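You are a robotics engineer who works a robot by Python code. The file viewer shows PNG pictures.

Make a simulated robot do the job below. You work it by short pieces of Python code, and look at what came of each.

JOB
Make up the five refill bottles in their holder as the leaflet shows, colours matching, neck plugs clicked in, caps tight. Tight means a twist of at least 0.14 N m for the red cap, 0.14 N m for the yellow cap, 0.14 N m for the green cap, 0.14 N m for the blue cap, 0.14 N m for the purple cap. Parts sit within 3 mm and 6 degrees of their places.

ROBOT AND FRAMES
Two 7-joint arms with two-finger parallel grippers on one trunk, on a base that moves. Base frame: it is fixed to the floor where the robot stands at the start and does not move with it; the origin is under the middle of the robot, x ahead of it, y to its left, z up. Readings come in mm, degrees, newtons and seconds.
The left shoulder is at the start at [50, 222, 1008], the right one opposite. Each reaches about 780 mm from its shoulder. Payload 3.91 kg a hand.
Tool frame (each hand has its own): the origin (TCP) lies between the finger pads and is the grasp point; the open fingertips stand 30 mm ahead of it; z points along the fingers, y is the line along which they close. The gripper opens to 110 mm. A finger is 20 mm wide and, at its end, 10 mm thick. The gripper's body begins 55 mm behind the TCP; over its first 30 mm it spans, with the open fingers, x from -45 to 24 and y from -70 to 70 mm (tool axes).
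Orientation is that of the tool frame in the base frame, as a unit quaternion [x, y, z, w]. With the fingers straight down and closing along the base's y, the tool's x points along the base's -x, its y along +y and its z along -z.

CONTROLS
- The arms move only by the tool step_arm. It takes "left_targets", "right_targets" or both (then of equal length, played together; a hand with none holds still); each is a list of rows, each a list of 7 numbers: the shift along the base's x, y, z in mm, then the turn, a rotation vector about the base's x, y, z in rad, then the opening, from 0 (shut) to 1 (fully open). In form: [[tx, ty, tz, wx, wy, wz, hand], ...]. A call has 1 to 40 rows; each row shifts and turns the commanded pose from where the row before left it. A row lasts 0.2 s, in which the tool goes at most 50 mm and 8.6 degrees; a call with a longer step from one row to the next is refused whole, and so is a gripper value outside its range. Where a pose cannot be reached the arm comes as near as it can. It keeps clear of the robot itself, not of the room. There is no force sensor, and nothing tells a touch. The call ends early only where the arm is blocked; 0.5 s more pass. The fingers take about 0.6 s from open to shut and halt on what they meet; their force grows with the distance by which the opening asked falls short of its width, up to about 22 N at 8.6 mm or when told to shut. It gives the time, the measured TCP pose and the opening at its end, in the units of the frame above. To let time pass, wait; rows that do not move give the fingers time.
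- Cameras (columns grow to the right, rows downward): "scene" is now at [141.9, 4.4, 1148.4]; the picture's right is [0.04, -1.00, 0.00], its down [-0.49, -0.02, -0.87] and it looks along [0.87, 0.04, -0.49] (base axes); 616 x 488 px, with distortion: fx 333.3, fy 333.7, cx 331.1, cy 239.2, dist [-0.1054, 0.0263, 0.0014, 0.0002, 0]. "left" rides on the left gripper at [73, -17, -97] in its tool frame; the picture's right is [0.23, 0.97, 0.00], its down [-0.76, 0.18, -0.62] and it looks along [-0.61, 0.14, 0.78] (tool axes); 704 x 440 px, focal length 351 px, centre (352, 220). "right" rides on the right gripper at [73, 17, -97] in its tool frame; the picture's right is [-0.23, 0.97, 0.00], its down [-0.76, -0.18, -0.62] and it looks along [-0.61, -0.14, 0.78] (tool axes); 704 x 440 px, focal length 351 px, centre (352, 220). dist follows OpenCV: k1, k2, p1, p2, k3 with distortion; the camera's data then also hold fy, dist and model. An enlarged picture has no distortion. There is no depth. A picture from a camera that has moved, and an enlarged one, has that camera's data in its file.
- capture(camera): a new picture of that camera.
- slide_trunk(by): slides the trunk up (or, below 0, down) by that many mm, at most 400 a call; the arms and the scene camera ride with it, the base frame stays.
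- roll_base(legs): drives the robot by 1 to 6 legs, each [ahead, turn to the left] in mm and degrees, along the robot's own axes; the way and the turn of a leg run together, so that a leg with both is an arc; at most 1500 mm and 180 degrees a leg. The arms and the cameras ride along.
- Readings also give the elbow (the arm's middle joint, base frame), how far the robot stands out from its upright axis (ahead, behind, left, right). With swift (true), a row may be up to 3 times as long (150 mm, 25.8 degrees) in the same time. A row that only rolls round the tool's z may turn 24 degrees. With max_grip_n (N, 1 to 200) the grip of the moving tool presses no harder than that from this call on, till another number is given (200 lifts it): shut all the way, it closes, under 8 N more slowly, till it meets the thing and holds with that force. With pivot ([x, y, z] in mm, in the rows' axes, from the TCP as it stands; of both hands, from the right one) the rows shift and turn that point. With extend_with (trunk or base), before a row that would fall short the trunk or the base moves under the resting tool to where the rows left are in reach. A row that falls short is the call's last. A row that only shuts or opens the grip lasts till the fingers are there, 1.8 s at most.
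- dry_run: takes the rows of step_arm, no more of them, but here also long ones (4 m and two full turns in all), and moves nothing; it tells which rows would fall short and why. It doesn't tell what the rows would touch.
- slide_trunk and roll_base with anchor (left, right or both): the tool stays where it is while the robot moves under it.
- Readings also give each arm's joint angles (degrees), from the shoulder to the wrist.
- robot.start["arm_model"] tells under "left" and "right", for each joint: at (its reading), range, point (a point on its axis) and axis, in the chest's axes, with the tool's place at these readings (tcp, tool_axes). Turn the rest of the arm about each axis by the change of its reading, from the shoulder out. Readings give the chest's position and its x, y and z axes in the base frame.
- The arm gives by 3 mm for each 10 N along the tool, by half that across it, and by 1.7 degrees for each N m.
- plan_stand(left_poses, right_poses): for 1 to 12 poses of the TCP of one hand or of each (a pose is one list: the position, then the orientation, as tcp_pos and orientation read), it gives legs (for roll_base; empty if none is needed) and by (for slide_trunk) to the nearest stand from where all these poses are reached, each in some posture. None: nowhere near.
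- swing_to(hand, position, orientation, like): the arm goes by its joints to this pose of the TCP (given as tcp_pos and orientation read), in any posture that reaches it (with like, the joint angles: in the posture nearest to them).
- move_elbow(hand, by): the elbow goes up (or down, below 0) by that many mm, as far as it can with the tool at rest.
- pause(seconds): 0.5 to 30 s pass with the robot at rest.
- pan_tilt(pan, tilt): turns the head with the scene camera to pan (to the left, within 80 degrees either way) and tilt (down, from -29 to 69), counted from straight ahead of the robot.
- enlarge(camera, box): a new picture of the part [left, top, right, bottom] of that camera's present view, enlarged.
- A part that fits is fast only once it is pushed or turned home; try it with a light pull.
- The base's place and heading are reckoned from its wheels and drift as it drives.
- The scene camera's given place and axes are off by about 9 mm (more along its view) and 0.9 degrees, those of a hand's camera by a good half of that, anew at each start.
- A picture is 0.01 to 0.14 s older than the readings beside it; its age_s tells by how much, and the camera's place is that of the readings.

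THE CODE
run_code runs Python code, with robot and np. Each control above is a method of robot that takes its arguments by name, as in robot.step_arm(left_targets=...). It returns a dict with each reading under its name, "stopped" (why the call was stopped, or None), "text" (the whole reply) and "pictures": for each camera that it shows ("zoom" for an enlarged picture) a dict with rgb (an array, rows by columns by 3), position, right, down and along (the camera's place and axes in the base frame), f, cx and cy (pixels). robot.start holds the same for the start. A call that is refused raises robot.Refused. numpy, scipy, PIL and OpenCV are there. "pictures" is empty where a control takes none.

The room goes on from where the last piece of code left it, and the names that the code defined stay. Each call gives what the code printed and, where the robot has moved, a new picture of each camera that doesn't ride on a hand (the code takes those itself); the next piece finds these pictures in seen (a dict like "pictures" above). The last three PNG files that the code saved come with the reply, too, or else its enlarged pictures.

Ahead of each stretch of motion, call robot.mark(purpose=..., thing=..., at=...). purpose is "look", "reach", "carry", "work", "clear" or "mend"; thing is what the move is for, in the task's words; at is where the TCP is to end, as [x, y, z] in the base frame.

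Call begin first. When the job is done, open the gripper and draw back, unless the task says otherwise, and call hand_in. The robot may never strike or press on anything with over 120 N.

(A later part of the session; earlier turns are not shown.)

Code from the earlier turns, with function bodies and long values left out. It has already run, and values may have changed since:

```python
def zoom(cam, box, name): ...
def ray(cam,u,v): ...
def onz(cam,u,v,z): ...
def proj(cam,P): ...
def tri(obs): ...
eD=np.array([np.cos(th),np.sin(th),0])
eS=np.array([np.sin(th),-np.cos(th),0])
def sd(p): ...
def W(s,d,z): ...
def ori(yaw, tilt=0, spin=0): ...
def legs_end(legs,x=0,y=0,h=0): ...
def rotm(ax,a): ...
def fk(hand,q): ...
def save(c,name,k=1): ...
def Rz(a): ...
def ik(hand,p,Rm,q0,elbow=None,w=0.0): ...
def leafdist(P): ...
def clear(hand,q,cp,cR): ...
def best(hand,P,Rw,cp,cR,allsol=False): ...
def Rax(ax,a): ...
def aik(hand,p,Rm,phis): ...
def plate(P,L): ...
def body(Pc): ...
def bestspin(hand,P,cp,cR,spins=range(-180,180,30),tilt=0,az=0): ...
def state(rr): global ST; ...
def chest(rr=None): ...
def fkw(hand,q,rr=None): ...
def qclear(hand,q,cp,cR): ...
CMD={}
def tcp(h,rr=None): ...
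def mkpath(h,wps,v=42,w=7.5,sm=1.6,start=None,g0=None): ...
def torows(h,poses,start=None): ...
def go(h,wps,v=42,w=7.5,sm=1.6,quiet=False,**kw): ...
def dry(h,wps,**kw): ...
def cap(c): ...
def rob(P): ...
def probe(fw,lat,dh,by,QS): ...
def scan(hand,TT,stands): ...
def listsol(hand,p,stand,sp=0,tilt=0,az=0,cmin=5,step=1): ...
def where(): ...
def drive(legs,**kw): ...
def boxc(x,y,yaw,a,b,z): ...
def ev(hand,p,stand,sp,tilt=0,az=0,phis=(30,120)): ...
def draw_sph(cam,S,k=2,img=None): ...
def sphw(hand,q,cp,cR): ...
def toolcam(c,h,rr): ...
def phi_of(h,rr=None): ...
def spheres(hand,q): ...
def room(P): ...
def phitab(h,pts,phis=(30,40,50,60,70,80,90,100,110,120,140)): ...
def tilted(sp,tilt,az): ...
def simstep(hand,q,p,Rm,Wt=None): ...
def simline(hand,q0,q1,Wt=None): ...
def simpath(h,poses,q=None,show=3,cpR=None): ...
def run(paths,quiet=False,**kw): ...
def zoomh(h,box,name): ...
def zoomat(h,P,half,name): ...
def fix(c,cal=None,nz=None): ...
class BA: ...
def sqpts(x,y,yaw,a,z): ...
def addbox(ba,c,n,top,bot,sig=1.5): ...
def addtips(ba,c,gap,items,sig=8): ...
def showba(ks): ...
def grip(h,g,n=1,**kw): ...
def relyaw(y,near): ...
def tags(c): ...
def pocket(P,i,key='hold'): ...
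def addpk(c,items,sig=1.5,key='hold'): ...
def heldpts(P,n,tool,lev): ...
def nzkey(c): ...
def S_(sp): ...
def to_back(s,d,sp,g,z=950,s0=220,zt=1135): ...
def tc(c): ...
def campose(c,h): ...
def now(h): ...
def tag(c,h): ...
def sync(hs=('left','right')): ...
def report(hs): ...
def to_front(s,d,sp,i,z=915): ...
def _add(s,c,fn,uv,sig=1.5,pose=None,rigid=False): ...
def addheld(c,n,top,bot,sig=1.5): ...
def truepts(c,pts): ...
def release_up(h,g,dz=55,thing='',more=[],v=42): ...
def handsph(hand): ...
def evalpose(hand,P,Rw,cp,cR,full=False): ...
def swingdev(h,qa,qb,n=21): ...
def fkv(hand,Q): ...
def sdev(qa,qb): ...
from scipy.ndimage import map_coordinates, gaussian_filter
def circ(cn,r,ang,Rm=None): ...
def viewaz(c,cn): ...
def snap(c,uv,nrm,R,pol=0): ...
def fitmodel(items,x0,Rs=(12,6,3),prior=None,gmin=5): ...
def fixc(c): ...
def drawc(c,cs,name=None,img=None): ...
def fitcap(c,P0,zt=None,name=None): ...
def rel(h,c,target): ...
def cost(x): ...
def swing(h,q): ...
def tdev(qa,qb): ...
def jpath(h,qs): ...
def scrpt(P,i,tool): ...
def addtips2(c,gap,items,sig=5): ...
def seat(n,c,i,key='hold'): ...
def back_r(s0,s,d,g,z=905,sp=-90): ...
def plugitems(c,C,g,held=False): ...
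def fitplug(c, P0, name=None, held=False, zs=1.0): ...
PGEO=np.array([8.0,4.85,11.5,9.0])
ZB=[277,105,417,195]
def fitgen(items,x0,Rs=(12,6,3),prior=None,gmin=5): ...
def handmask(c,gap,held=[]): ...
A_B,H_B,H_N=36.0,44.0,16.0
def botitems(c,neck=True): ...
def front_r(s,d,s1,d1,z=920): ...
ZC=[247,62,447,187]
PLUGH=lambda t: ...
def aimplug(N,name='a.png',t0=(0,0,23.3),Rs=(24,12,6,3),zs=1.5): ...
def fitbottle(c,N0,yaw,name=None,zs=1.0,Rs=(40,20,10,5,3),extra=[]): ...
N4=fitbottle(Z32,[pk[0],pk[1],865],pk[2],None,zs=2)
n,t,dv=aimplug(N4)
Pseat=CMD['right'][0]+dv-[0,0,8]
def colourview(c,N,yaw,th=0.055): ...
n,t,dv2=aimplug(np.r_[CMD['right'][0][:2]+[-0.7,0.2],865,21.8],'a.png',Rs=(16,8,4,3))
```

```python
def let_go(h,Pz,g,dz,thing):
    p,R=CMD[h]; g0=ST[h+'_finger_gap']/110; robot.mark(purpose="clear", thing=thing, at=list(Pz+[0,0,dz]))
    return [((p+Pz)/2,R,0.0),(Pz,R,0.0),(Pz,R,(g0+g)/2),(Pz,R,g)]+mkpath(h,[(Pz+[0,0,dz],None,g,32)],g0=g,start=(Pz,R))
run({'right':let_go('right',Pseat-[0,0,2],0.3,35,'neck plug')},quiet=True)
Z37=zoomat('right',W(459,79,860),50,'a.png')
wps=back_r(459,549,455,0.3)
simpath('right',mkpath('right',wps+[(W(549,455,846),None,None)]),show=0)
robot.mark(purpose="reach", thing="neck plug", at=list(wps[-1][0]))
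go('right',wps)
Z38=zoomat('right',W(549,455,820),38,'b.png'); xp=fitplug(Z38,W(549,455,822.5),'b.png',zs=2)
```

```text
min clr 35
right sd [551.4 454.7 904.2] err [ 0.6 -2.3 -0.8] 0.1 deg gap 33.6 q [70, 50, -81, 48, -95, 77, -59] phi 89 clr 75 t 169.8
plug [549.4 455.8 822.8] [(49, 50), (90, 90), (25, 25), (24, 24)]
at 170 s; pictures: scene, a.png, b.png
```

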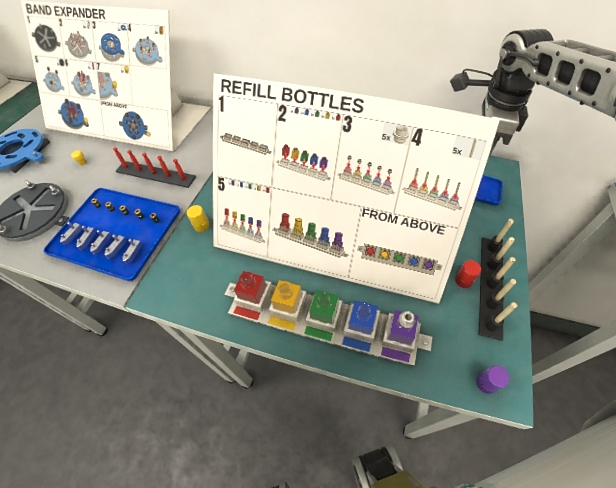

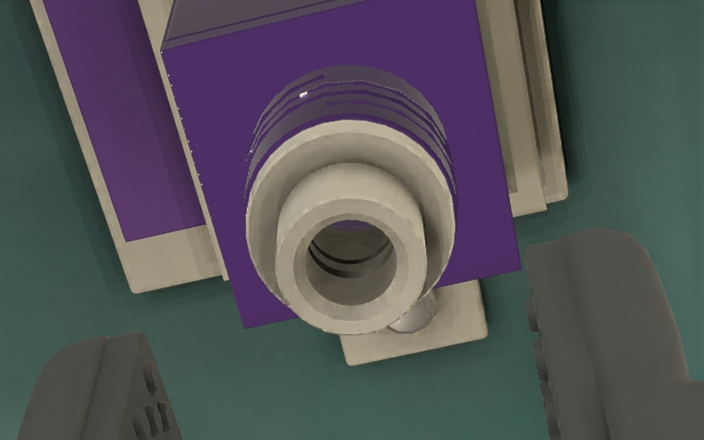

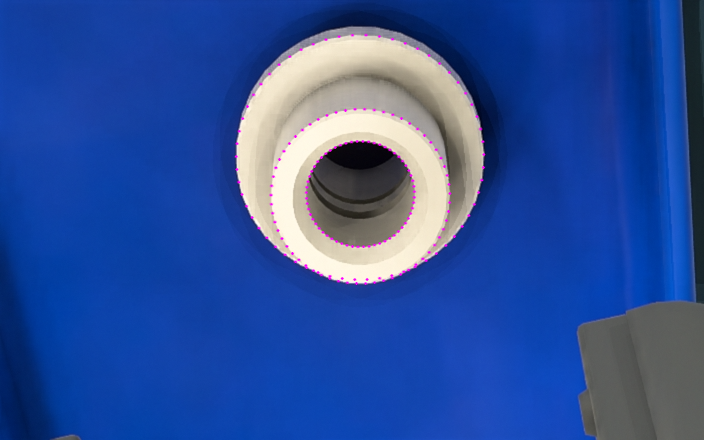

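```python
NECK={4:N4.copy()}
def neckguess(i):
    j=min(NECK,key=lambda k:abs(k-i)); a=np.radians(21.9); return np.r_[NECK[j][:2]+(i-j)*62*np.array([np.sin(a),-np.cos(a)]),865.3,21.9]
def take_plug(Z,xp,i,front=front_r):
    P=rel('right',Z,xp+[0,0,23.0])
    robot.mark(purpose="reach", thing="neck plug", at=list(P))
    go('right',[(P,None,0.27)],v=22,quiet=True); grip('right',0)
    assert 13.5<ST['right_finger_gap']<16.5
    s,d,_=sd(P); N=neckguess(i); s1,d1,_=sd(N[:3]); wps=front(s,d,s1,d1)
    simpath('right',mkpath('right',wps),show=0)
    robot.mark(purpose="carry", thing="neck plug", at=list(wps[-1][0]))
    go('right',wps)
    return aimplug(N,'a.png',Rs=(40,20,10,5,3))
n,t,dv=take_plug(Z38,xp,3)
```

```text
right sd [547.  455.2 845.2] err [-0.9 -0.4 -1.5] 0.0 deg gap 14.4 q [65, 44, -80, 37, -94, 71, -64] phi 87 clr 48 t 171.8
min clr 41
right sd [395.9  77.2 919. ] err [-2.9  0.3 -1. ] 0.1 deg gap 14.3 q [70, 45, -95, 130, -113, 85, 31] phi 94 clr 94 t 176.5
plug [397.4  77.1 895.7] [(44, 50), (77, 90), (15, 25)]
neck [397.3  78.3 863.2] [397.   78.4 864.2] yaw 0.1 [(16, 16), (0, 0), (16, 16), (24, 24), (36, 36), (36, 36)]
in hand [-1.4  0.  23.3] plug foot to neck [  1.    0.8 -12. ] (s,d) [-0.37, 1.23]
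at 176 s; pictures: scene, a.png
```

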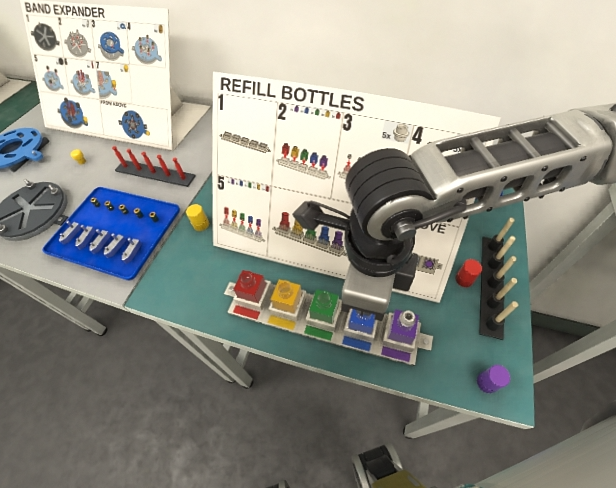

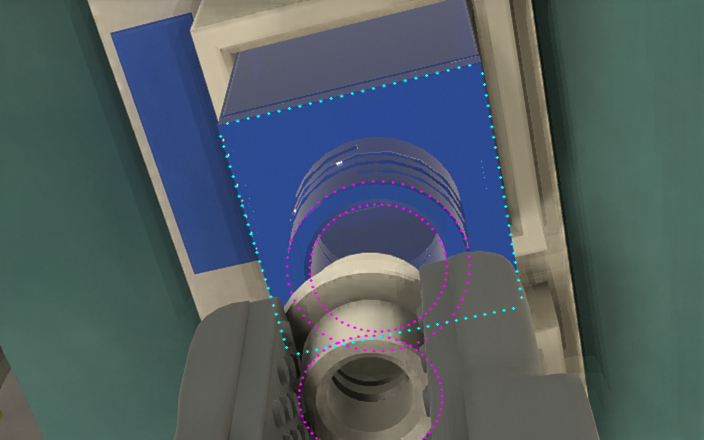

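```python
def press_plug(n,t,dv,i):
    global Pseat
    assert np.linalg.norm(dv[:2])<6 and -18<dv[2]<-4
    NECK[i]=n.copy(); Pseat=CMD['right'][0]+dv-[0,0,7.6]
    robot.mark(purpose="work", thing="neck plug", at=list(Pseat-[0,0,10]))
    go('right',[(Pseat+[0,0,12],None,None,8),(Pseat,None,None,6),(Pseat-[0,0,10],None,None,5)],sm=1.0)
    def again(name):
        p,R=now('right'); return aimplug(np.r_[p+R.apply(t+[0,0,11.9]),n[3]],name,t0=t,Rs=(16,8,4,3),zs=4)
    n1,_,d1=again('a.png')
    if not (7.0<d1[2]<8.4): print('NOT HOME'); return False
    robot.mark(purpose="work", thing="neck plug (light pull)", at=list(Pseat+[0,0,4]))
    go('right',[(Pseat+[0,0,4],None,None,8)],sm=1.0,quiet=True)
    n2,_,d2=again('b.png'); ok=abs(d2[2]-d1[2])<0.8; print('bottle rose',round(n2[2]-n1[2],1),'holds',ok); return ok
ok=press_plug(n,t,dv,3)
```

```text
right sd [395.8  78.9 900.9] err [-2.3  0.2 10.5] 0.2 deg gap 14.3 q [67, 44, -96, 128, -116, 83, 30] phi 94 clr 84 t 177.9
plug [397.2  79.  877.7] [(43, 50), (79, 90), (20, 25)]
neck [397.9  78.9 864.4] [397.5  78.9 865.5] yaw -0.2 [(9, 9), (0, 0), (9, 9), (24, 24), (0, 0), (33, 33)]
in hand [-1.4  0.  23.2] plug foot to neck [ 0.  -0.2  7.3] (s,d) [0.24, -0.06]
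plug [398.6  80.8 880.2] [(43, 50), (68, 90), (19, 25)]
neck [399.2  80.6 866.8] [398.7  80.7 868.3] yaw -0.0 [(9, 9), (0, 0), (9, 9), (24, 24), (0, 0), (32, 32)]
in hand [-1.4  0.  23.3] plug foot to neck [-0.1 -0.1  7.5] (s,d) [0.1, -0.1]
bottle rose 2.7 holds True
at 179 s; pictures: scene, a.png, b.png
```

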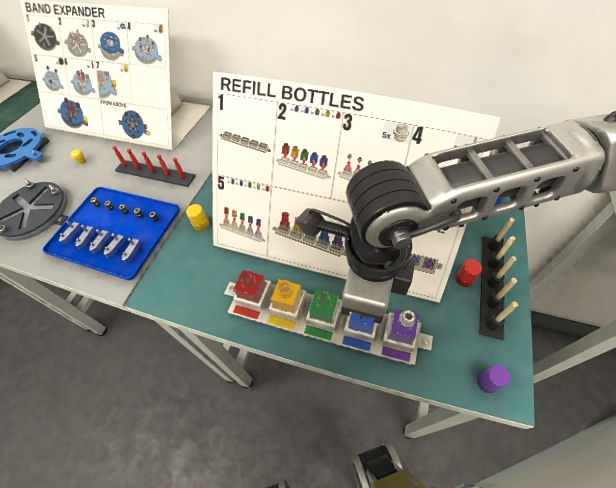

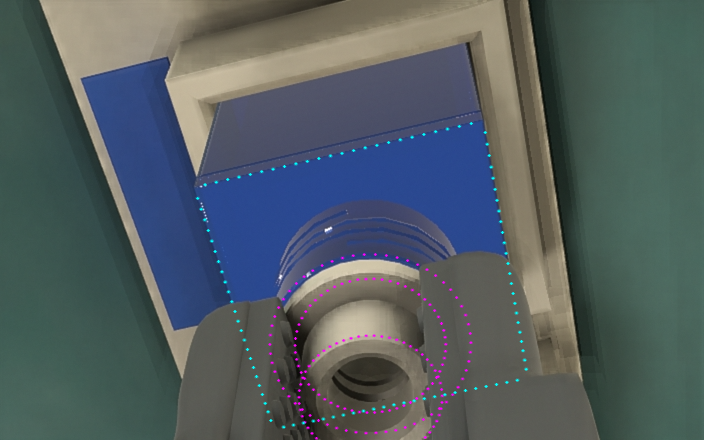

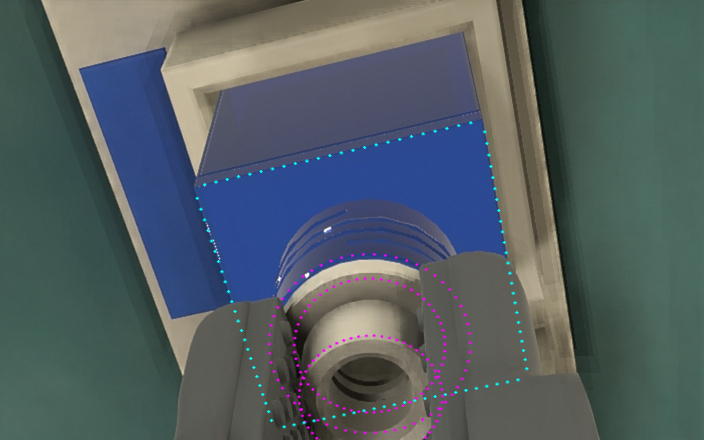

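```python
pa=let_go('right',Pseat-[0,0,1],0.3,30,'neck plug')[:4]
pa+=mkpath('right',[(Pseat+[0,0,30],None,0.3,32),(W(400,130,990),S_(-90),0.3),(W(430,225,1125),None,0.3),(W(475,360,1135),None,0.3)],g0=0.3,start=pa[-1][:2])
robot.mark(purpose="reach", thing="neck plug", at=list(pa[-1][0]))
simpath('right',pa,show=0); run({'right':pa})
drive([[0,20]],anchor='right'); report(['right','left'])
phitab('right',[(495,438,846,-90),(433,454,846,-90),(396,479,846,-90),(335,79,920,-90)])
R39=tag(cap('right'),'right'); save(R39,'a.png')
state(robot.pan_tilt(pan=-35,tilt=55)) if False else None
```

```text
min clr 35
right sd [ 474.4  360.3 1134. ] err [ 0.1  0.6 -1. ] 0.3 deg gap 32.8 q [96, 56, -78, 82, -89, 106, -30] phi 100 clr 58 t 182.6
stopped None {}
robot s,d 451 -241 rel heading 53.7 chest [ 451.2 -243.1 1220.6]
right sd [ 472.6  361.3 1135.4] err [0. 0. 0.] 0.0 deg gap 32.8 q [94, 90, -74, 98, -87, 110, -28] phi 103 clr 59 t 186.3
left sd [  -4.5 -308.9 1160.6] err [0. 0. 0.] 0.0 deg gap 29.3 q [95, 76, -67, 121, -74, 112, -80] phi 103 clr 425 t 186.3
                           [30, 40, 50, 60, 70, 80, 90, 100, 110, 120, 140]
(495, 438, 846, -90)         -   -  41  38  35  31  27  22  18  15   3 [  13.   45.   16.   68. -143.   96.  -63.]
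(433, 454, 846, -90)         -   -  37  27  17   7  -2 -11 -19 -24 -40 [  27.   44.    2.   57. -143.   93.  -59.]
(396, 479, 846, -90)         -  28  22  15   7  -1 -10 -19 -28 -36 -45 [  43.   42.  -11.   40. -143.   87.  -61.]
(335, 79, 920, -90)          -   -   -  91  91  86  54  37  39  45   - [  26.   49.  -46.  135. -125.  106.   29.]
at 186 s; pictures: scene, a.png
```

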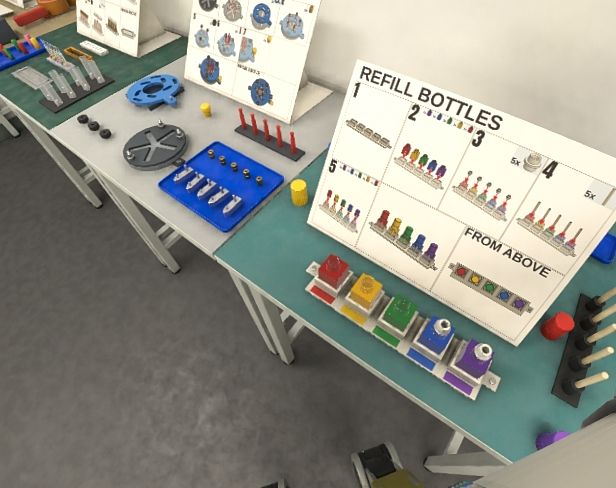

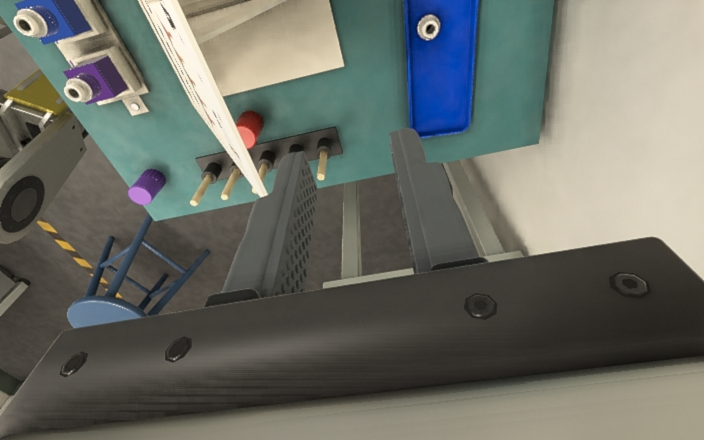

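```python
print(ST['trunk travel left (down, up)'])
print('p2 now',sd(onz(fixc(R39),432,27,822.5)))
cp,cR=chest()
for dz in (0,18):
  for (s,d) in ((495,438),(433,454),(396,479)):
    wps=[(W(s,d-8,1060),None,0.3),(W(s,d,905),None,None),(W(s,d,846),None,None,22)]
    q=simpath('right',mkpath('right',wps),show=0,cpR=(cp+[0,0,dz],cR)); print(dz,(s,d),np.round(q),round(phi_of('right',{'right_joint angles':q})),round(qclear('right',q,cp+[0,0,dz],cR)))
```

```text
[-462.0, 20.0]
p2 now [490.7 442.9 822.5]
min clr 37
0 (495, 438) [ 65.  77. -97.  67. -82.  59. -48.] 66 37
min clr 14
0 (433, 454) [ 63.  66. -89.  57. -86.  64. -47.] 73 14
min clr -1
0 (396, 479) [ 64.  55. -84.  39. -88.  69. -53.] 80 -1
min clr 37
18 (495, 438) [ 63.  75. -98.  65. -81.  56. -49.] 63 37
min clr 18
18 (433, 454) [ 62.  64. -90.  54. -84.  62. -48.] 72 18
min clr 3
18 (396, 479) [ 62.  52. -84.  35. -86.  67. -56.] 79 3
at 186 s; pictures: none, as the robot has not moved
```

```python
wps=[(W(491,434,1060),S_(-90),0.3),(W(491,442,905),None,None)]
robot.mark(purpose="reach", thing="neck plug", at=list(wps[-1][0]))
go('right',wps)
Z40=zoomat('right',W(491,442,820),38,'b.png'); xp=fitplug(Z40,W(491,442,822.5),'b.png',zs=2)
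q=simpath('right',mkpath('right',[(rel('right',Z40,xp+[0,0,23]),None,None)]),show=0)
assert qclear('right',q,*chest())>20
n,t,dv=take_plug(Z40,xp,2)
```

```text
right sd [491.5 441.8 901.3] err [ 0.  -0.6 -3.7] 0.3 deg gap 32.8 q [67, 81, -90, 72, -86, 67, -46] phi 73 clr 63 t 188.2
plug [492.8 439.9 822.1] [(50, 50), (90, 90), (25, 25), (24, 24)]
min clr 37
right sd [493.2 438.3 848.1] err [-1.3 -1.6 -0.7] 0.3 deg gap 14.9 q [66, 77, -99, 67, -82, 58, -48] phi 65 clr 37 t 190.6
min clr 40
right sd [333.4  76.6 918.7] err [-2.1  0.8 -1.3] 0.4 deg gap 14.9 q [67, 58, -95, 134, -116, 82, 43] phi 91 clr 54 t 195.2
plug [335.3  75.3 892.6] [(10, 50), (24, 90), (0, 25)]
neck [334.7  78.4 864.6] [334.4  78.5 865.4] yaw -0.5 [(15, 15), (0, 0), (16, 16), (24, 24), (35, 35), (36, 36)]
in hand [-1.8 -1.3 26.1] plug foot to neck [ 2.6  2.1 -7.7] (s,d) [-0.95, 3.2]
at 195 s; pictures: scene, b.png, a.png
```

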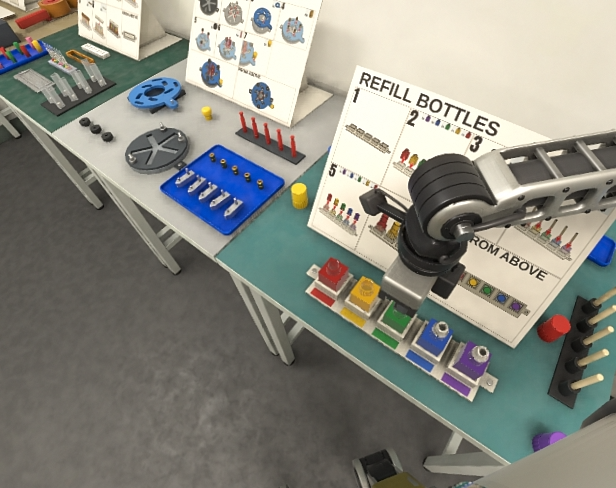

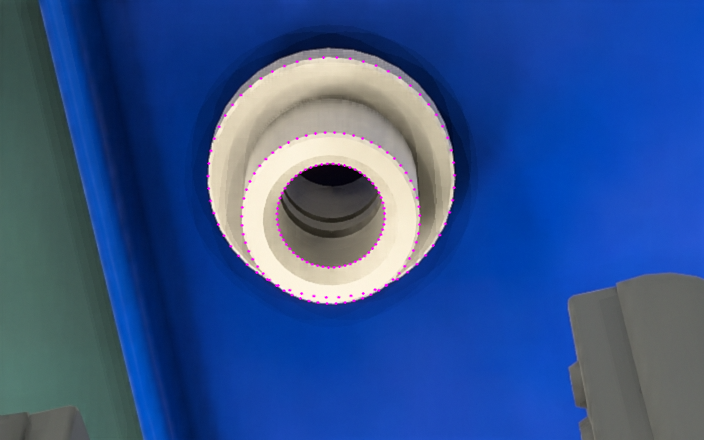

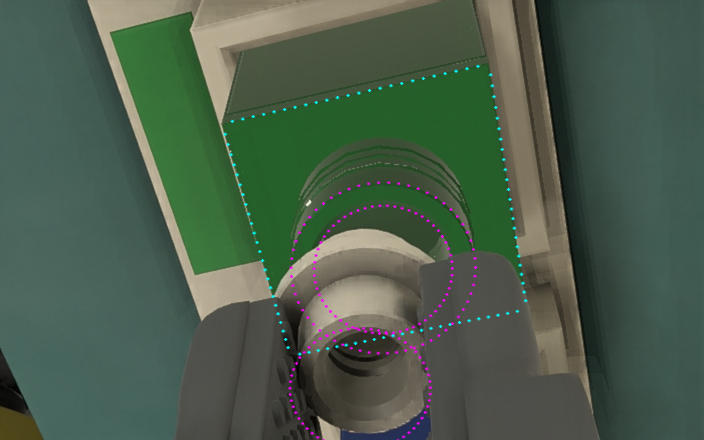

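```python
def plug_in_hand(name=None):
    zh=tag(robot.enlarge(camera='right',box=ZB)['pictures']['zoom'],'right'); p,R=zh['tool']; best=None
    for x_ in (-3,-1.5,0,1.5,3):
        for z_ in (22,24,26):
            P0=p+R.apply([x_,0.1,z_]); x,q=fitmodel(plugitems(zh,lambda x:x[:3],lambda x:PGEO,True),P0,Rs=(10,5,3),prior=[9,9,5]); sc=sum(a for a,b in q)
            if best is None or sc>best[0]: best=(sc,x,q)
    sc,x,q=best; t=R.inv().apply(x-p); print('plug in hand',t,q)
    if name: drawc(zh,[(x,8),(x-[0,0,.9],4.85),(x-[0,0,9],11.5)],name)
    assert sc>110
    return t
def aimplug(N,name='a.png',t0=None,Rs=(24,12,6,3),zs=1.5):
    t=plug_in_hand('c.png' if t0 is None else None)
    z=tag(robot.enlarge(camera='right',box=ZC)['pictures']['zoom'],'right'); p,R=z['tool']; handmask(z,ST['right_finger_gap'],PLUGH(t))
    n=fitbottle(z,N[:3],N[3],name,zs=zs,Rs=Rs,extra=[(p+R.apply(t),8)])
    bot=p+R.apply(t+[0,0,19.5]); dv=n[:3]-bot; print('plug foot to neck',dv,'(s,d)',np.round([dv@eS,dv@eD],2).tolist())
    return n,t,dv
n,t,dv=aimplug(n,'a.png',Rs=(10,5,3))
```

```text
plug in hand [ 0.3  0.  26.1] [(39, 50), (70, 90), (20, 25)]
neck [334.7  78.4 864.6] [334.4  78.5 865.4] yaw -0.5 [(15, 15), (0, 0), (16, 16), (24, 24), (35, 35), (36, 36)]
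plug foot to neck [ 2.2 -0.3 -7.8] (s,d) [1.07, 1.9]
at 195 s; pictures: c.png, a.png
```

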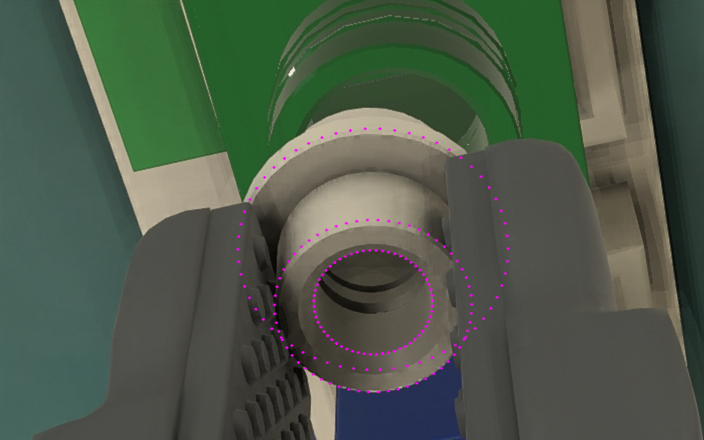

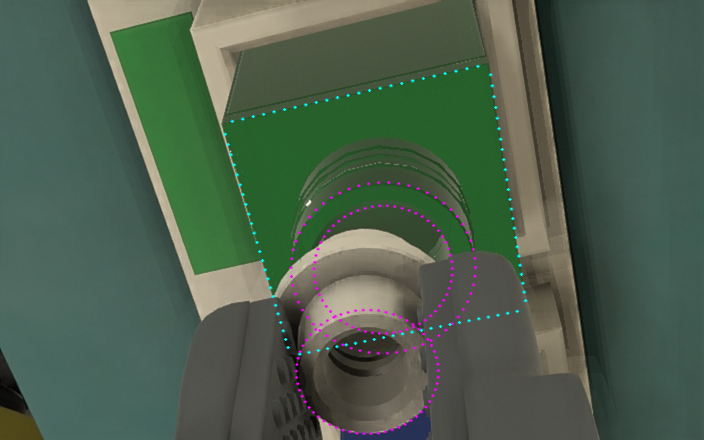

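```python
ok=press_plug(n,t,dv,2)
```

```text
right sd [335.5  79.7 900.6] err [-0.6  0.3  6. ] 0.4 deg gap 15.0 q [64, 58, -96, 133, -119, 79, 42] phi 90 clr 51 t 196.6
plug in hand [ 0.4  0.1 23.3] [(41, 50), (70, 90), (21, 25)]
neck [335.2  79.6 865. ] [334.9  79.7 865.7] yaw 0.3 [(10, 10), (0, 0), (10, 10), (24, 24), (0, 0), (35, 35)]
plug foot to neck [-0.  -0.1  7.8] (s,d) [0.05, -0.05]
plug in hand [ 0.3  0.1 23.2] [(42, 50), (70, 90), (21, 25)]
neck [334.2  80.1 871.1] [334.   80.2 871.7] yaw 0.3 [(11, 11), (0, 0), (11, 11), (24, 24), (0, 0), (35, 35)]
plug foot to neck [-0.1  0.1  7.8] (s,d) [-0.14, -0.06]
bottle rose 6.0 holds True
at 198 s; pictures: scene, a.png, b.png
```

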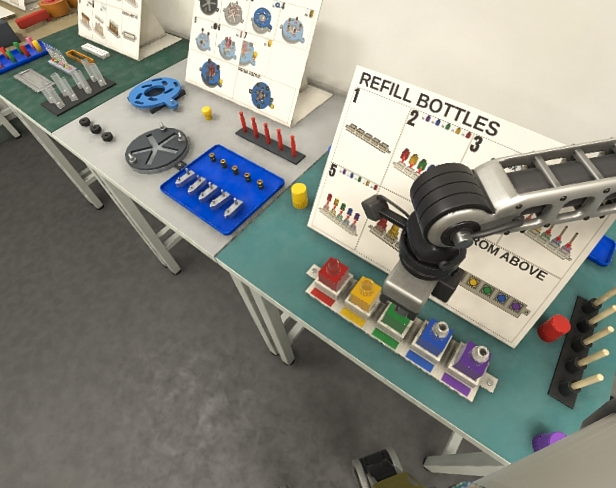

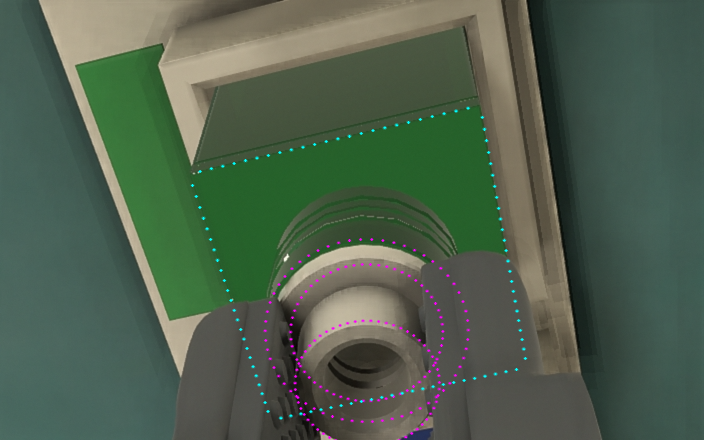

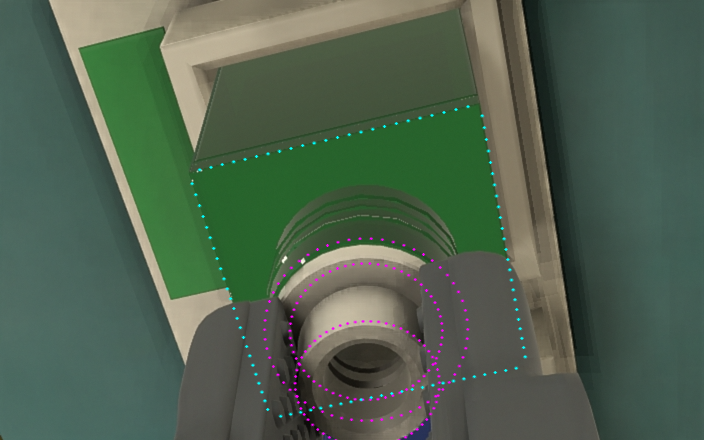

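```python
pa=let_go('right',Pseat-[0,0,3.5],0.3,30,'neck plug')[:4]
pa+=mkpath('right',[(Pseat+[0,0,30],None,0.3,32),(W(335,130,990),S_(-90),0.3),(W(365,225,1125),None,0.3),(W(415,370,1135),None,0.3)],g0=0.3,start=pa[-1][:2])
robot.mark(purpose="reach", thing="neck plug", at=list(pa[-1][0]))
q=simpath('right',pa,show=0); run({'right':pa})
for hd in (60,65,70):
  cpx,cRx=W(451,-243,1238),Rz(21.8+hd)
  q1=simpath('right',mkpath('right',[(None,None,None)]*3),show=0,cpR=(cpx,cRx))
  for (s,d,i) in ((431,456,1),(394,481,0)):
    wps=[(W(s,d-8,1060),None,0.3),(W(s,d,905),None,None),(W(s,d,846),None,None,22)]
    q=simpath('right',mkpath('right',wps),q=q1,show=0,cpR=(cpx,cRx)); 
    q2=simpath('right',mkpath('right',front_r(s,d,211+62*i,79,900),start=(W(s,d,846),S_(-90))),q=q,show=0,cpR=(cpx,cRx))
    print(hd,(s,d),np.round(q),round(phi_of('right',{'right_joint angles':q})),round(qclear('right',q,cpx,cRx)),np.round(q2))
```

```text
min clr 33
right sd [ 413.9  371.4 1136.8] err [0.9 1.5 1.8] 0.3 deg gap 32.5 q [88, 80, -69, 92, -90, 109, -24] phi 103 clr 67 t 201.8
min clr 66
min clr 27
min clr 34
60 (431, 456) [ 58.  74. -91.  59. -81.  59. -47.] 66 27 [  62.   55.  -91.  125. -117.   80.   43.]
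min clr 13
min clr 19
60 (394, 481) [ 57.  63. -82.  43. -83.  64. -53.] 74 13 [  64.   45.  -89.  113. -114.   81.   40.]
min clr 66
min clr 40
min clr 42
65 (431, 456) [  61.   81. -101.   62.  -74.   53.  -49.] 57 40 [  62.   62.  -93.  129. -118.   77.   46.]
min clr 27
min clr 33
65 (394, 481) [ 57.  72. -90.  48. -75.  60. -53.] 64 27 [  65.   52.  -91.  117. -114.   79.   43.]
min clr 66
min clr 49
min clr 42
70 (431, 456) [  69.   87. -115.   64.  -67.   49.  -51.] 49 49 [  63.   68.  -97.  133. -120.   74.   49.]
min clr 40
min clr 41
70 (394, 481) [  60.   79. -103.   52.  -66.   55.  -54.] 53 40 [  65.   59.  -93.  121. -114.   77.   46.]
at 202 s; pictures: scene
```

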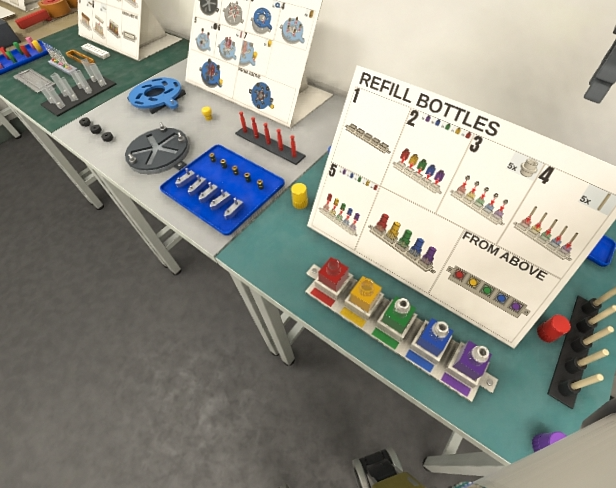

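```python
robot.mark(purpose="reach", thing="neck plug", at=list(W(431,456,905)))
drive([[0,16]],anchor='right')
up=ST['trunk travel left (down, up)'][1]; print(up)
if up>8: state(robot.slide_trunk(by=up-3)); sync()
where(); report(['right'])
wps=[(W(430,447,1060),S_(-90),0.3),(W(430,456,905),None,None)]
q=simpath('right',mkpath('right',wps+[(W(430,456,846),None,None,22)]),show=0); assert qclear('right',q,*chest())>25
go('right',wps)
Z41=zoomat('right',W(430,456,820),38,'b.png'); xp=fitplug(Z41,W(430,456,822.5),'b.png',zs=2)
```

```text
stopped None {}
robot s,d 452 -246 rel heading 69.8 chest [ 451.7 -244.3 1225.7]
15.0
robot s,d 452 -246 rel heading 69.8 chest [ 451.4 -243.1 1237. ]
right sd [ 414.9  370.5 1149.4] err [0. 0. 0.] 0.0 deg gap 32.5 q [94, 108, -74, 101, -87, 110, -27] phi 104 clr 75 t 205.7
min clr 49
right sd [427.8 458.5 904. ] err [ 1.5  3.  -1. ] 0.2 deg gap 32.5 q [72, 94, -104, 72, -77, 60, -46] phi 62 clr 76 t 207.9
plug [429.3 456.6 821.7] [(50, 50), (90, 90), (25, 25), (24, 24)]
at 208 s; pictures: scene, b.png
```

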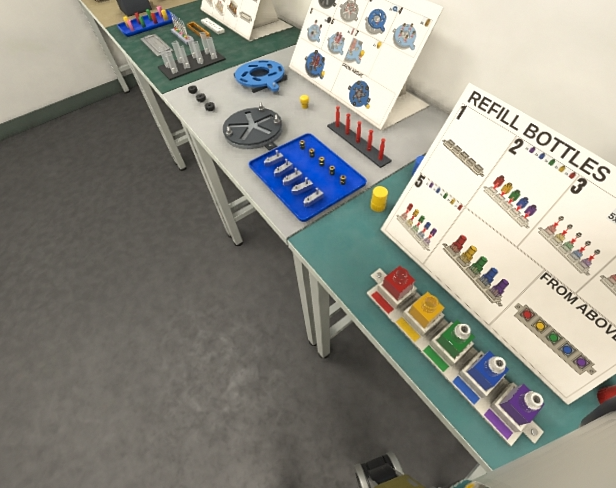

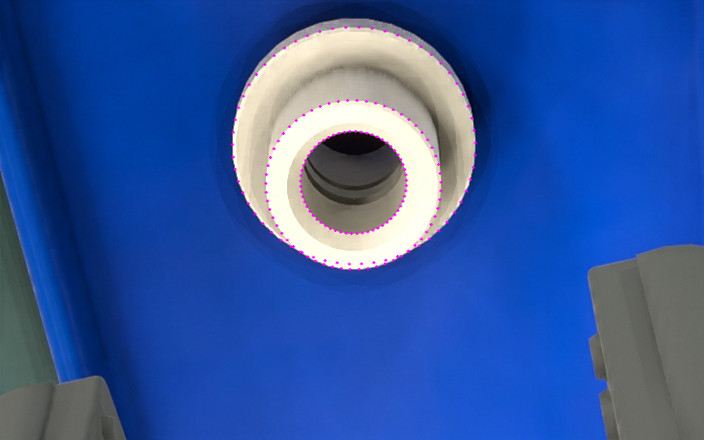

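```python
n,t,dv=take_plug(Z41,xp+[0,0,0.8],1)
```

```text
right sd [432.5 456.1 848.3] err [ 2.3 -0.1  1.8] 0.1 deg gap 15.1 q [64, 88, -110, 65, -68, 49, -51] phi 50 clr 49 t 210.1
min clr 40
right sd [271.5  77.2 918.7] err [-1.4  0.4 -1.3] 0.2 deg gap 15.1 q [64, 69, -94, 135, -117, 77, 49] phi 86 clr 61 t 215.0
plug in hand [ 2.8  0.1 25.2] [(37, 50), (71, 90), (14, 25)]
neck [271.6  77.1 862.7] [271.4  77.1 863.5] yaw 0.4 [(17, 17), (0, 0), (16, 16), (24, 24), (36, 36), (36, 36)]
plug foot to neck [  0.9  -2.6 -10.6] (s,d) [2.78, -0.11]
at 215 s; pictures: scene, c.png, a.png
```

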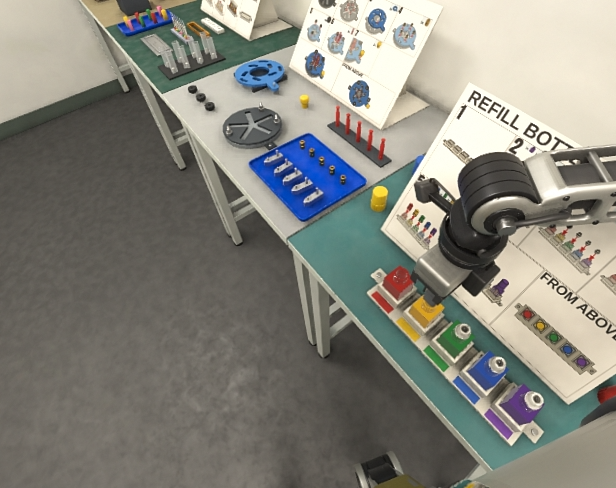

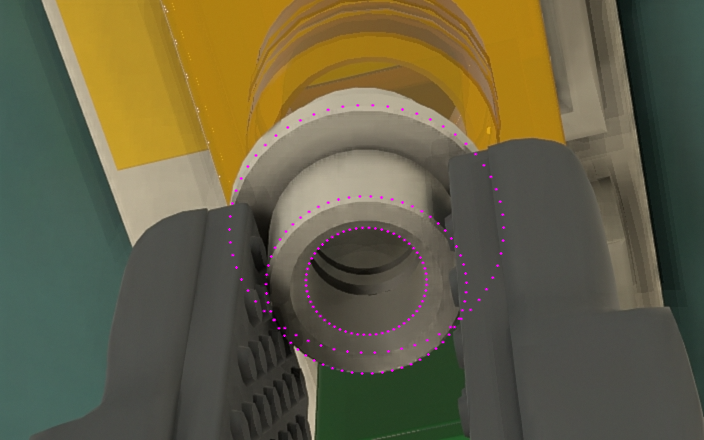

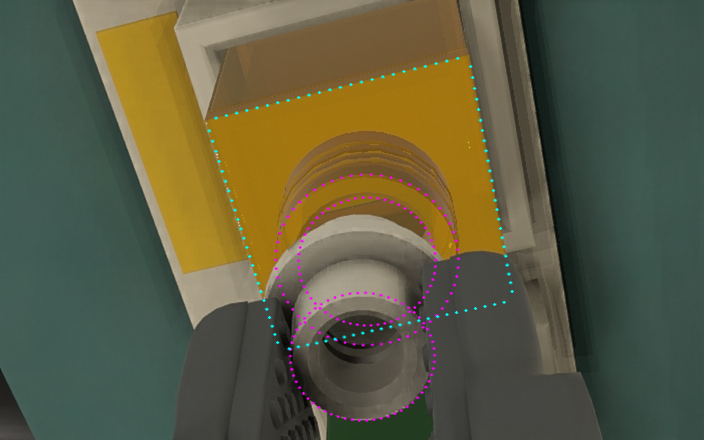

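```python
ok=press_plug(n,t,dv,1)
```

```text
right sd [274.4  78.9 900.7] err [0.3 1.  8.8] 0.7 deg gap 15.2 q [61, 68, -95, 133, -121, 75, 49] phi 85 clr 57 t 216.4
plug in hand [ 2.7  0.  23.4] [(31, 50), (57, 90), (24, 25)]
neck [271.7  78.9 864.7] [271.5  79.  865.2] yaw 0.3 [(12, 12), (0, 0), (12, 12), (24, 24), (0, 0), (36, 36)]
plug foot to neck [-0.  -0.4  7.4] (s,d) [0.33, -0.13]
plug in hand [ 2.7  0.  23.4] [(38, 50), (59, 90), (24, 25)]
neck [272.5  78.5 869.8] [272.3  78.6 870.5] yaw 0.5 [(12, 12), (0, 0), (11, 11), (24, 24), (0, 0), (36, 36)]
plug foot to neck [-0.1 -0.1  7.6] (s,d) [0.02, -0.16]
bottle rose 5.3 holds True
at 217 s; pictures: scene, a.png, b.png
```

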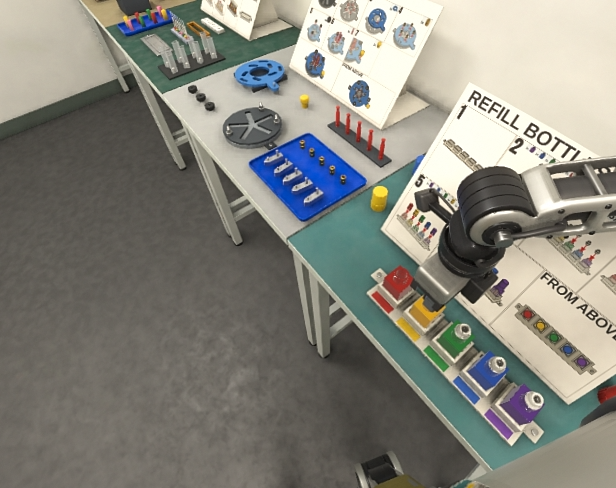

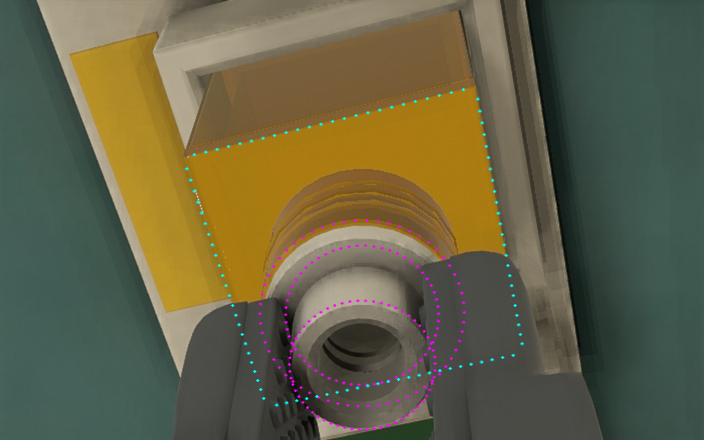

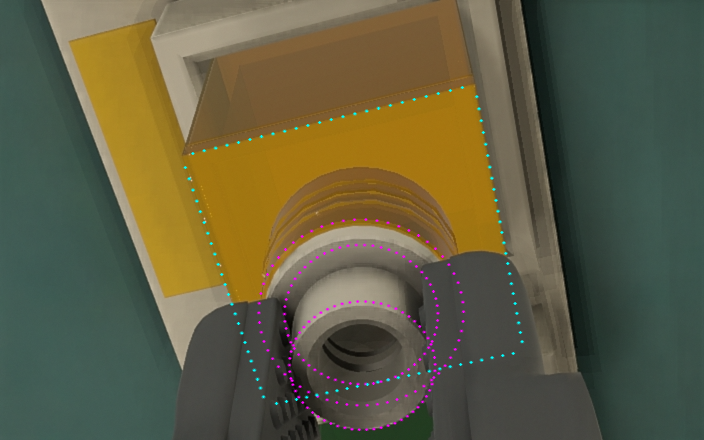

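```python
pa=let_go('right',Pseat-[0,0,2.5],0.3,30,'neck plug')[:4]
pa+=mkpath('right',[(Pseat+[0,0,30],None,0.3,32)]+back_r(275,393,481,0.3),g0=0.3,start=pa[-1][:2])
robot.mark(purpose="reach", thing="neck plug", at=list(pa[-1][0]))
q=simpath('right',pa,show=0); run({'right':pa})
Z42=zoomat('right',W(393,481,820),38,'b.png'); xp=fitplug(Z42,W(393,481,822.5),'b.png',zs=2)
q=simpath('right',mkpath('right',[(rel('right',Z42,xp+[0,0,23]),None,None)]),show=0)
```

```text
min clr 35
right sd [392.1 477.9 907.5] err [-3.2 -0.3  2.5] 0.3 deg gap 33.0 q [60, 87, -89, 62, -77, 63, -48] phi 64 clr 67 t 222.8
plug [391.9 478.5 823. ] [(50, 50), (88, 90), (25, 25), (24, 24)]
min clr 35
at 223 s; pictures: scene, b.png
```

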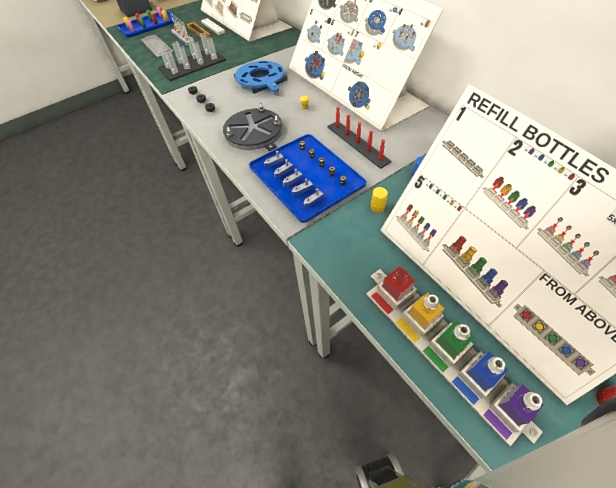

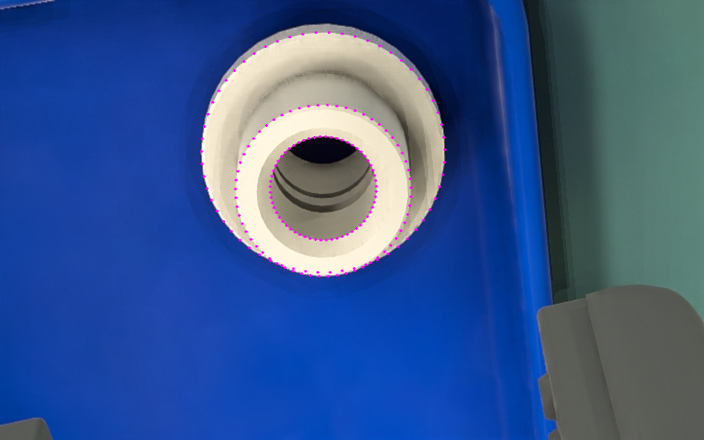

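```python
n,t,dv=take_plug(Z42,xp+[0,0,1.5],0)
```

```text
right sd [394.2 480.3 845.3] err [-0.6 -1.8  0.4] 0.3 deg gap 21.0 q [52, 79, -92, 52, -69, 55, -54] phi 56 clr 37 t 224.8
Traceback (most recent call last):
  File "code112", line 2, in <module>
    n,t,dv=take_plug(Z42,xp+[0,0,1.5],0)
           ~~~~~~~~~^^^^^^^^^^^^^^^^^^^^
  File "code100", line 9, in take_plug
    assert 13.5<ST['right_finger_gap']<16.5
           ^^^^^^^^^^^^^^^^^^^^^^^^^^^^^^^^
AssertionError
at 225 s; pictures: scene
```

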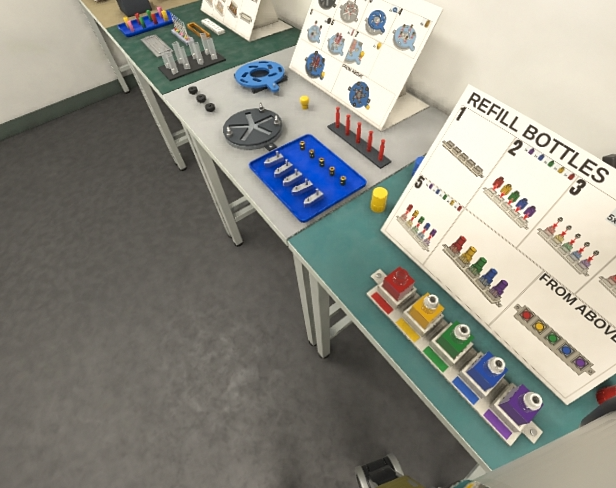

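```python
Z43=zoomh('right',ZB,'a.png')
try: t=plug_in_hand('b.png')
except AssertionError: pass
```

```text
plug in hand [-2.4 -0.  21.3] [(34, 50), (76, 90), (23, 25)]
at 225 s; pictures: a.png, b.png
```

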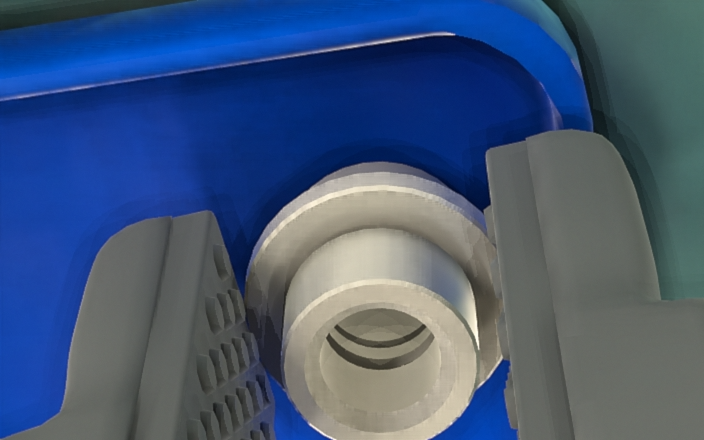

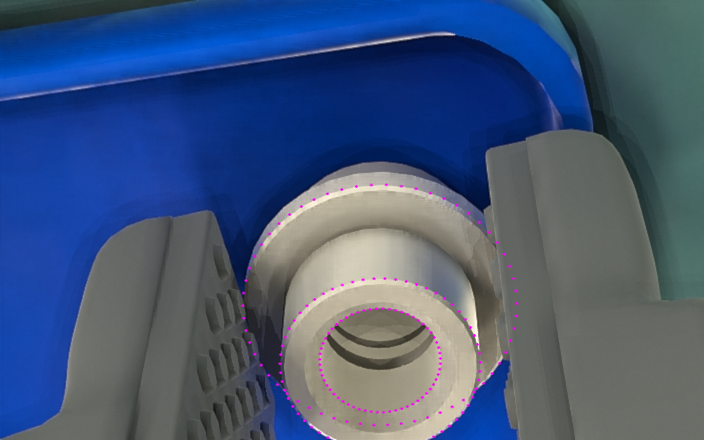

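```python
p,R=CMD['right']; P=p+R.apply([t[0]*0.8,0,0])+[0,0,3.3]
robot.mark(purpose="mend", thing="neck plug", at=list(P))
run({'right':[(p,R,0.24),(p,R,0.26),((p+P)/2,R,0.26),(P,R,0.26)]},quiet=True); grip('right',0)
t=plug_in_hand('b.png')
assert 13.5<ST['right_finger_gap']<16.5
s,d,_=sd(P); N=neckguess(0); s1,d1,_=sd(N[:3]); wps=front_r(s,d,s1,d1)
simpath('right',mkpath('right',wps),show=0)
robot.mark(purpose="carry", thing="neck plug", at=list(wps[-1][0]))
go('right',wps)
n,t,dv=aimplug(N,'a.png',Rs=(40,20,10,5,3))
```

```text
right sd [394.3 480.4 846.5] err [-1.2 -0.1 -1.7] 0.3 deg gap 14.5 q [52, 79, -91, 52, -69, 56, -54] phi 56 clr 39 t 227.1
plug in hand [-1.   0.  24.4] [(48, 50), (78, 90), (20, 25)]
min clr 40
right sd [211.5  77.9 919.9] err [ 1.6 -1.6 -0.1] 0.2 deg gap 14.5 q [58, 59, -81, 124, -114, 83, 44] phi 94 clr 37 t 231.8
plug in hand [-1.  -0.  24.7] [(43, 50), (86, 90), (16, 25)]
neck [209.5  76.5 863.7] [209.   76.6 865.3] yaw 0.3 [(18, 18), (0, 0), (17, 17), (24, 24), (36, 36), (36, 36)]
plug foot to neck [ -2.4   2.7 -10.5] (s,d) [-3.38, -1.23]
at 232 s; pictures: scene, b.png, c.png, a.png
```

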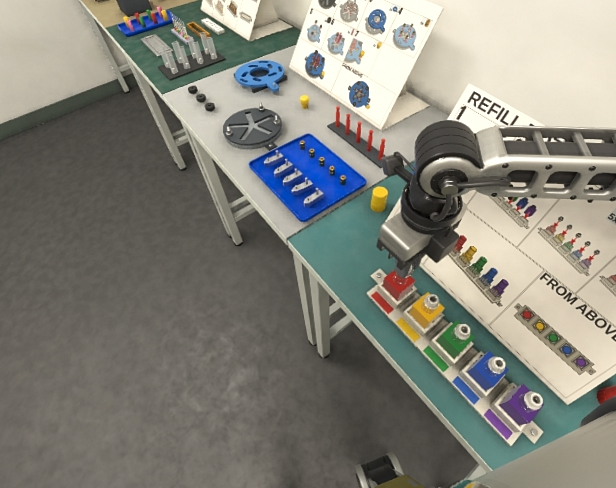

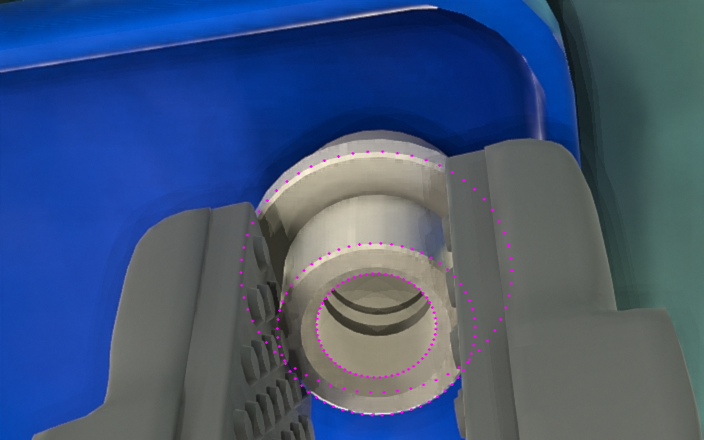

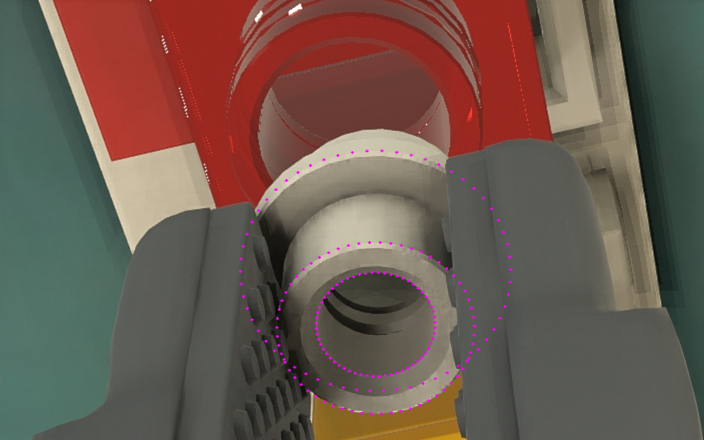

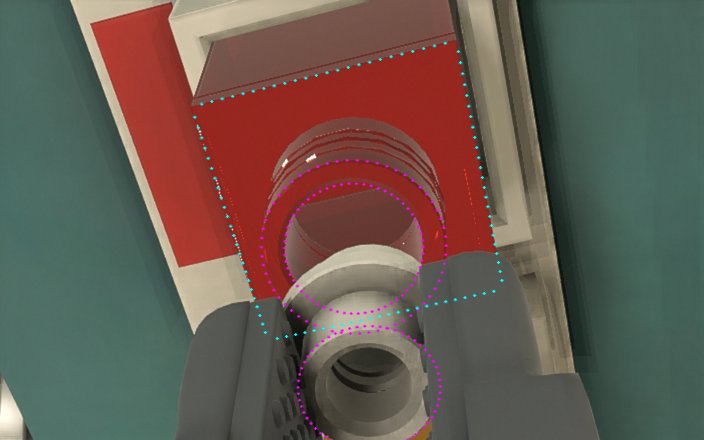

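```python
P=CMD['right'][0]+dv+[0,0,5.5]
robot.mark(purpose="carry", thing="neck plug", at=list(P))
go('right',[(P,None,None,8)],sm=1.0)
n,t,dv=aimplug(n,'c.png',t0=t,Rs=(16,8,4,3))
ok=press_plug(n,t,dv,0)
```

```text
right sd [207.8  77.5 915.1] err [ 2.2 -1.1  0. ] 0.3 deg gap 14.5 q [57, 58, -81, 122, -115, 83, 44] phi 95 clr 34 t 232.5
plug in hand [-1.  -0.  24.7] [(43, 50), (85, 90), (16, 25)]
neck [209.3  76.9 865.6] [209.1  77.  866.2] yaw 0.5 [(14, 14), (0, 0), (13, 13), (24, 24), (31, 31), (36, 36)]
plug foot to neck [-0.2 -0.5 -4.6] (s,d) [0.39, -0.36]
right sd [206.7  76.8 900.6] err [1.4 0.3 7.8] 0.4 deg gap 14.6 q [56, 57, -82, 121, -117, 82, 44] phi 95 clr 31 t 234.0
plug in hand [-1.2  0.  23.3] [(38, 50), (82, 90), (20, 25)]
neck [208.2  76.9 864.6] [207.9  77.  865.3] yaw 0.4 [(9, 9), (0, 0), (9, 9), (24, 24), (0, 0), (33, 33)]
plug foot to neck [ 0.1 -0.3  7.6] (s,d) [0.32, -0.05]
plug in hand [-1.2  0.  23.2] [(38, 50), (83, 90), (20, 25)]
neck [209.   75.9 870.6] [208.7  76.1 871.4] yaw 0.3 [(9, 9), (0, 0), (9, 9), (24, 24), (0, 0), (33, 33)]
plug foot to neck [ 0.2 -0.4  7.3] (s,d) [0.44, 0.0]
bottle rose 6.0 holds True
at 235 s; pictures: scene, c.png, a.png, b.png
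```

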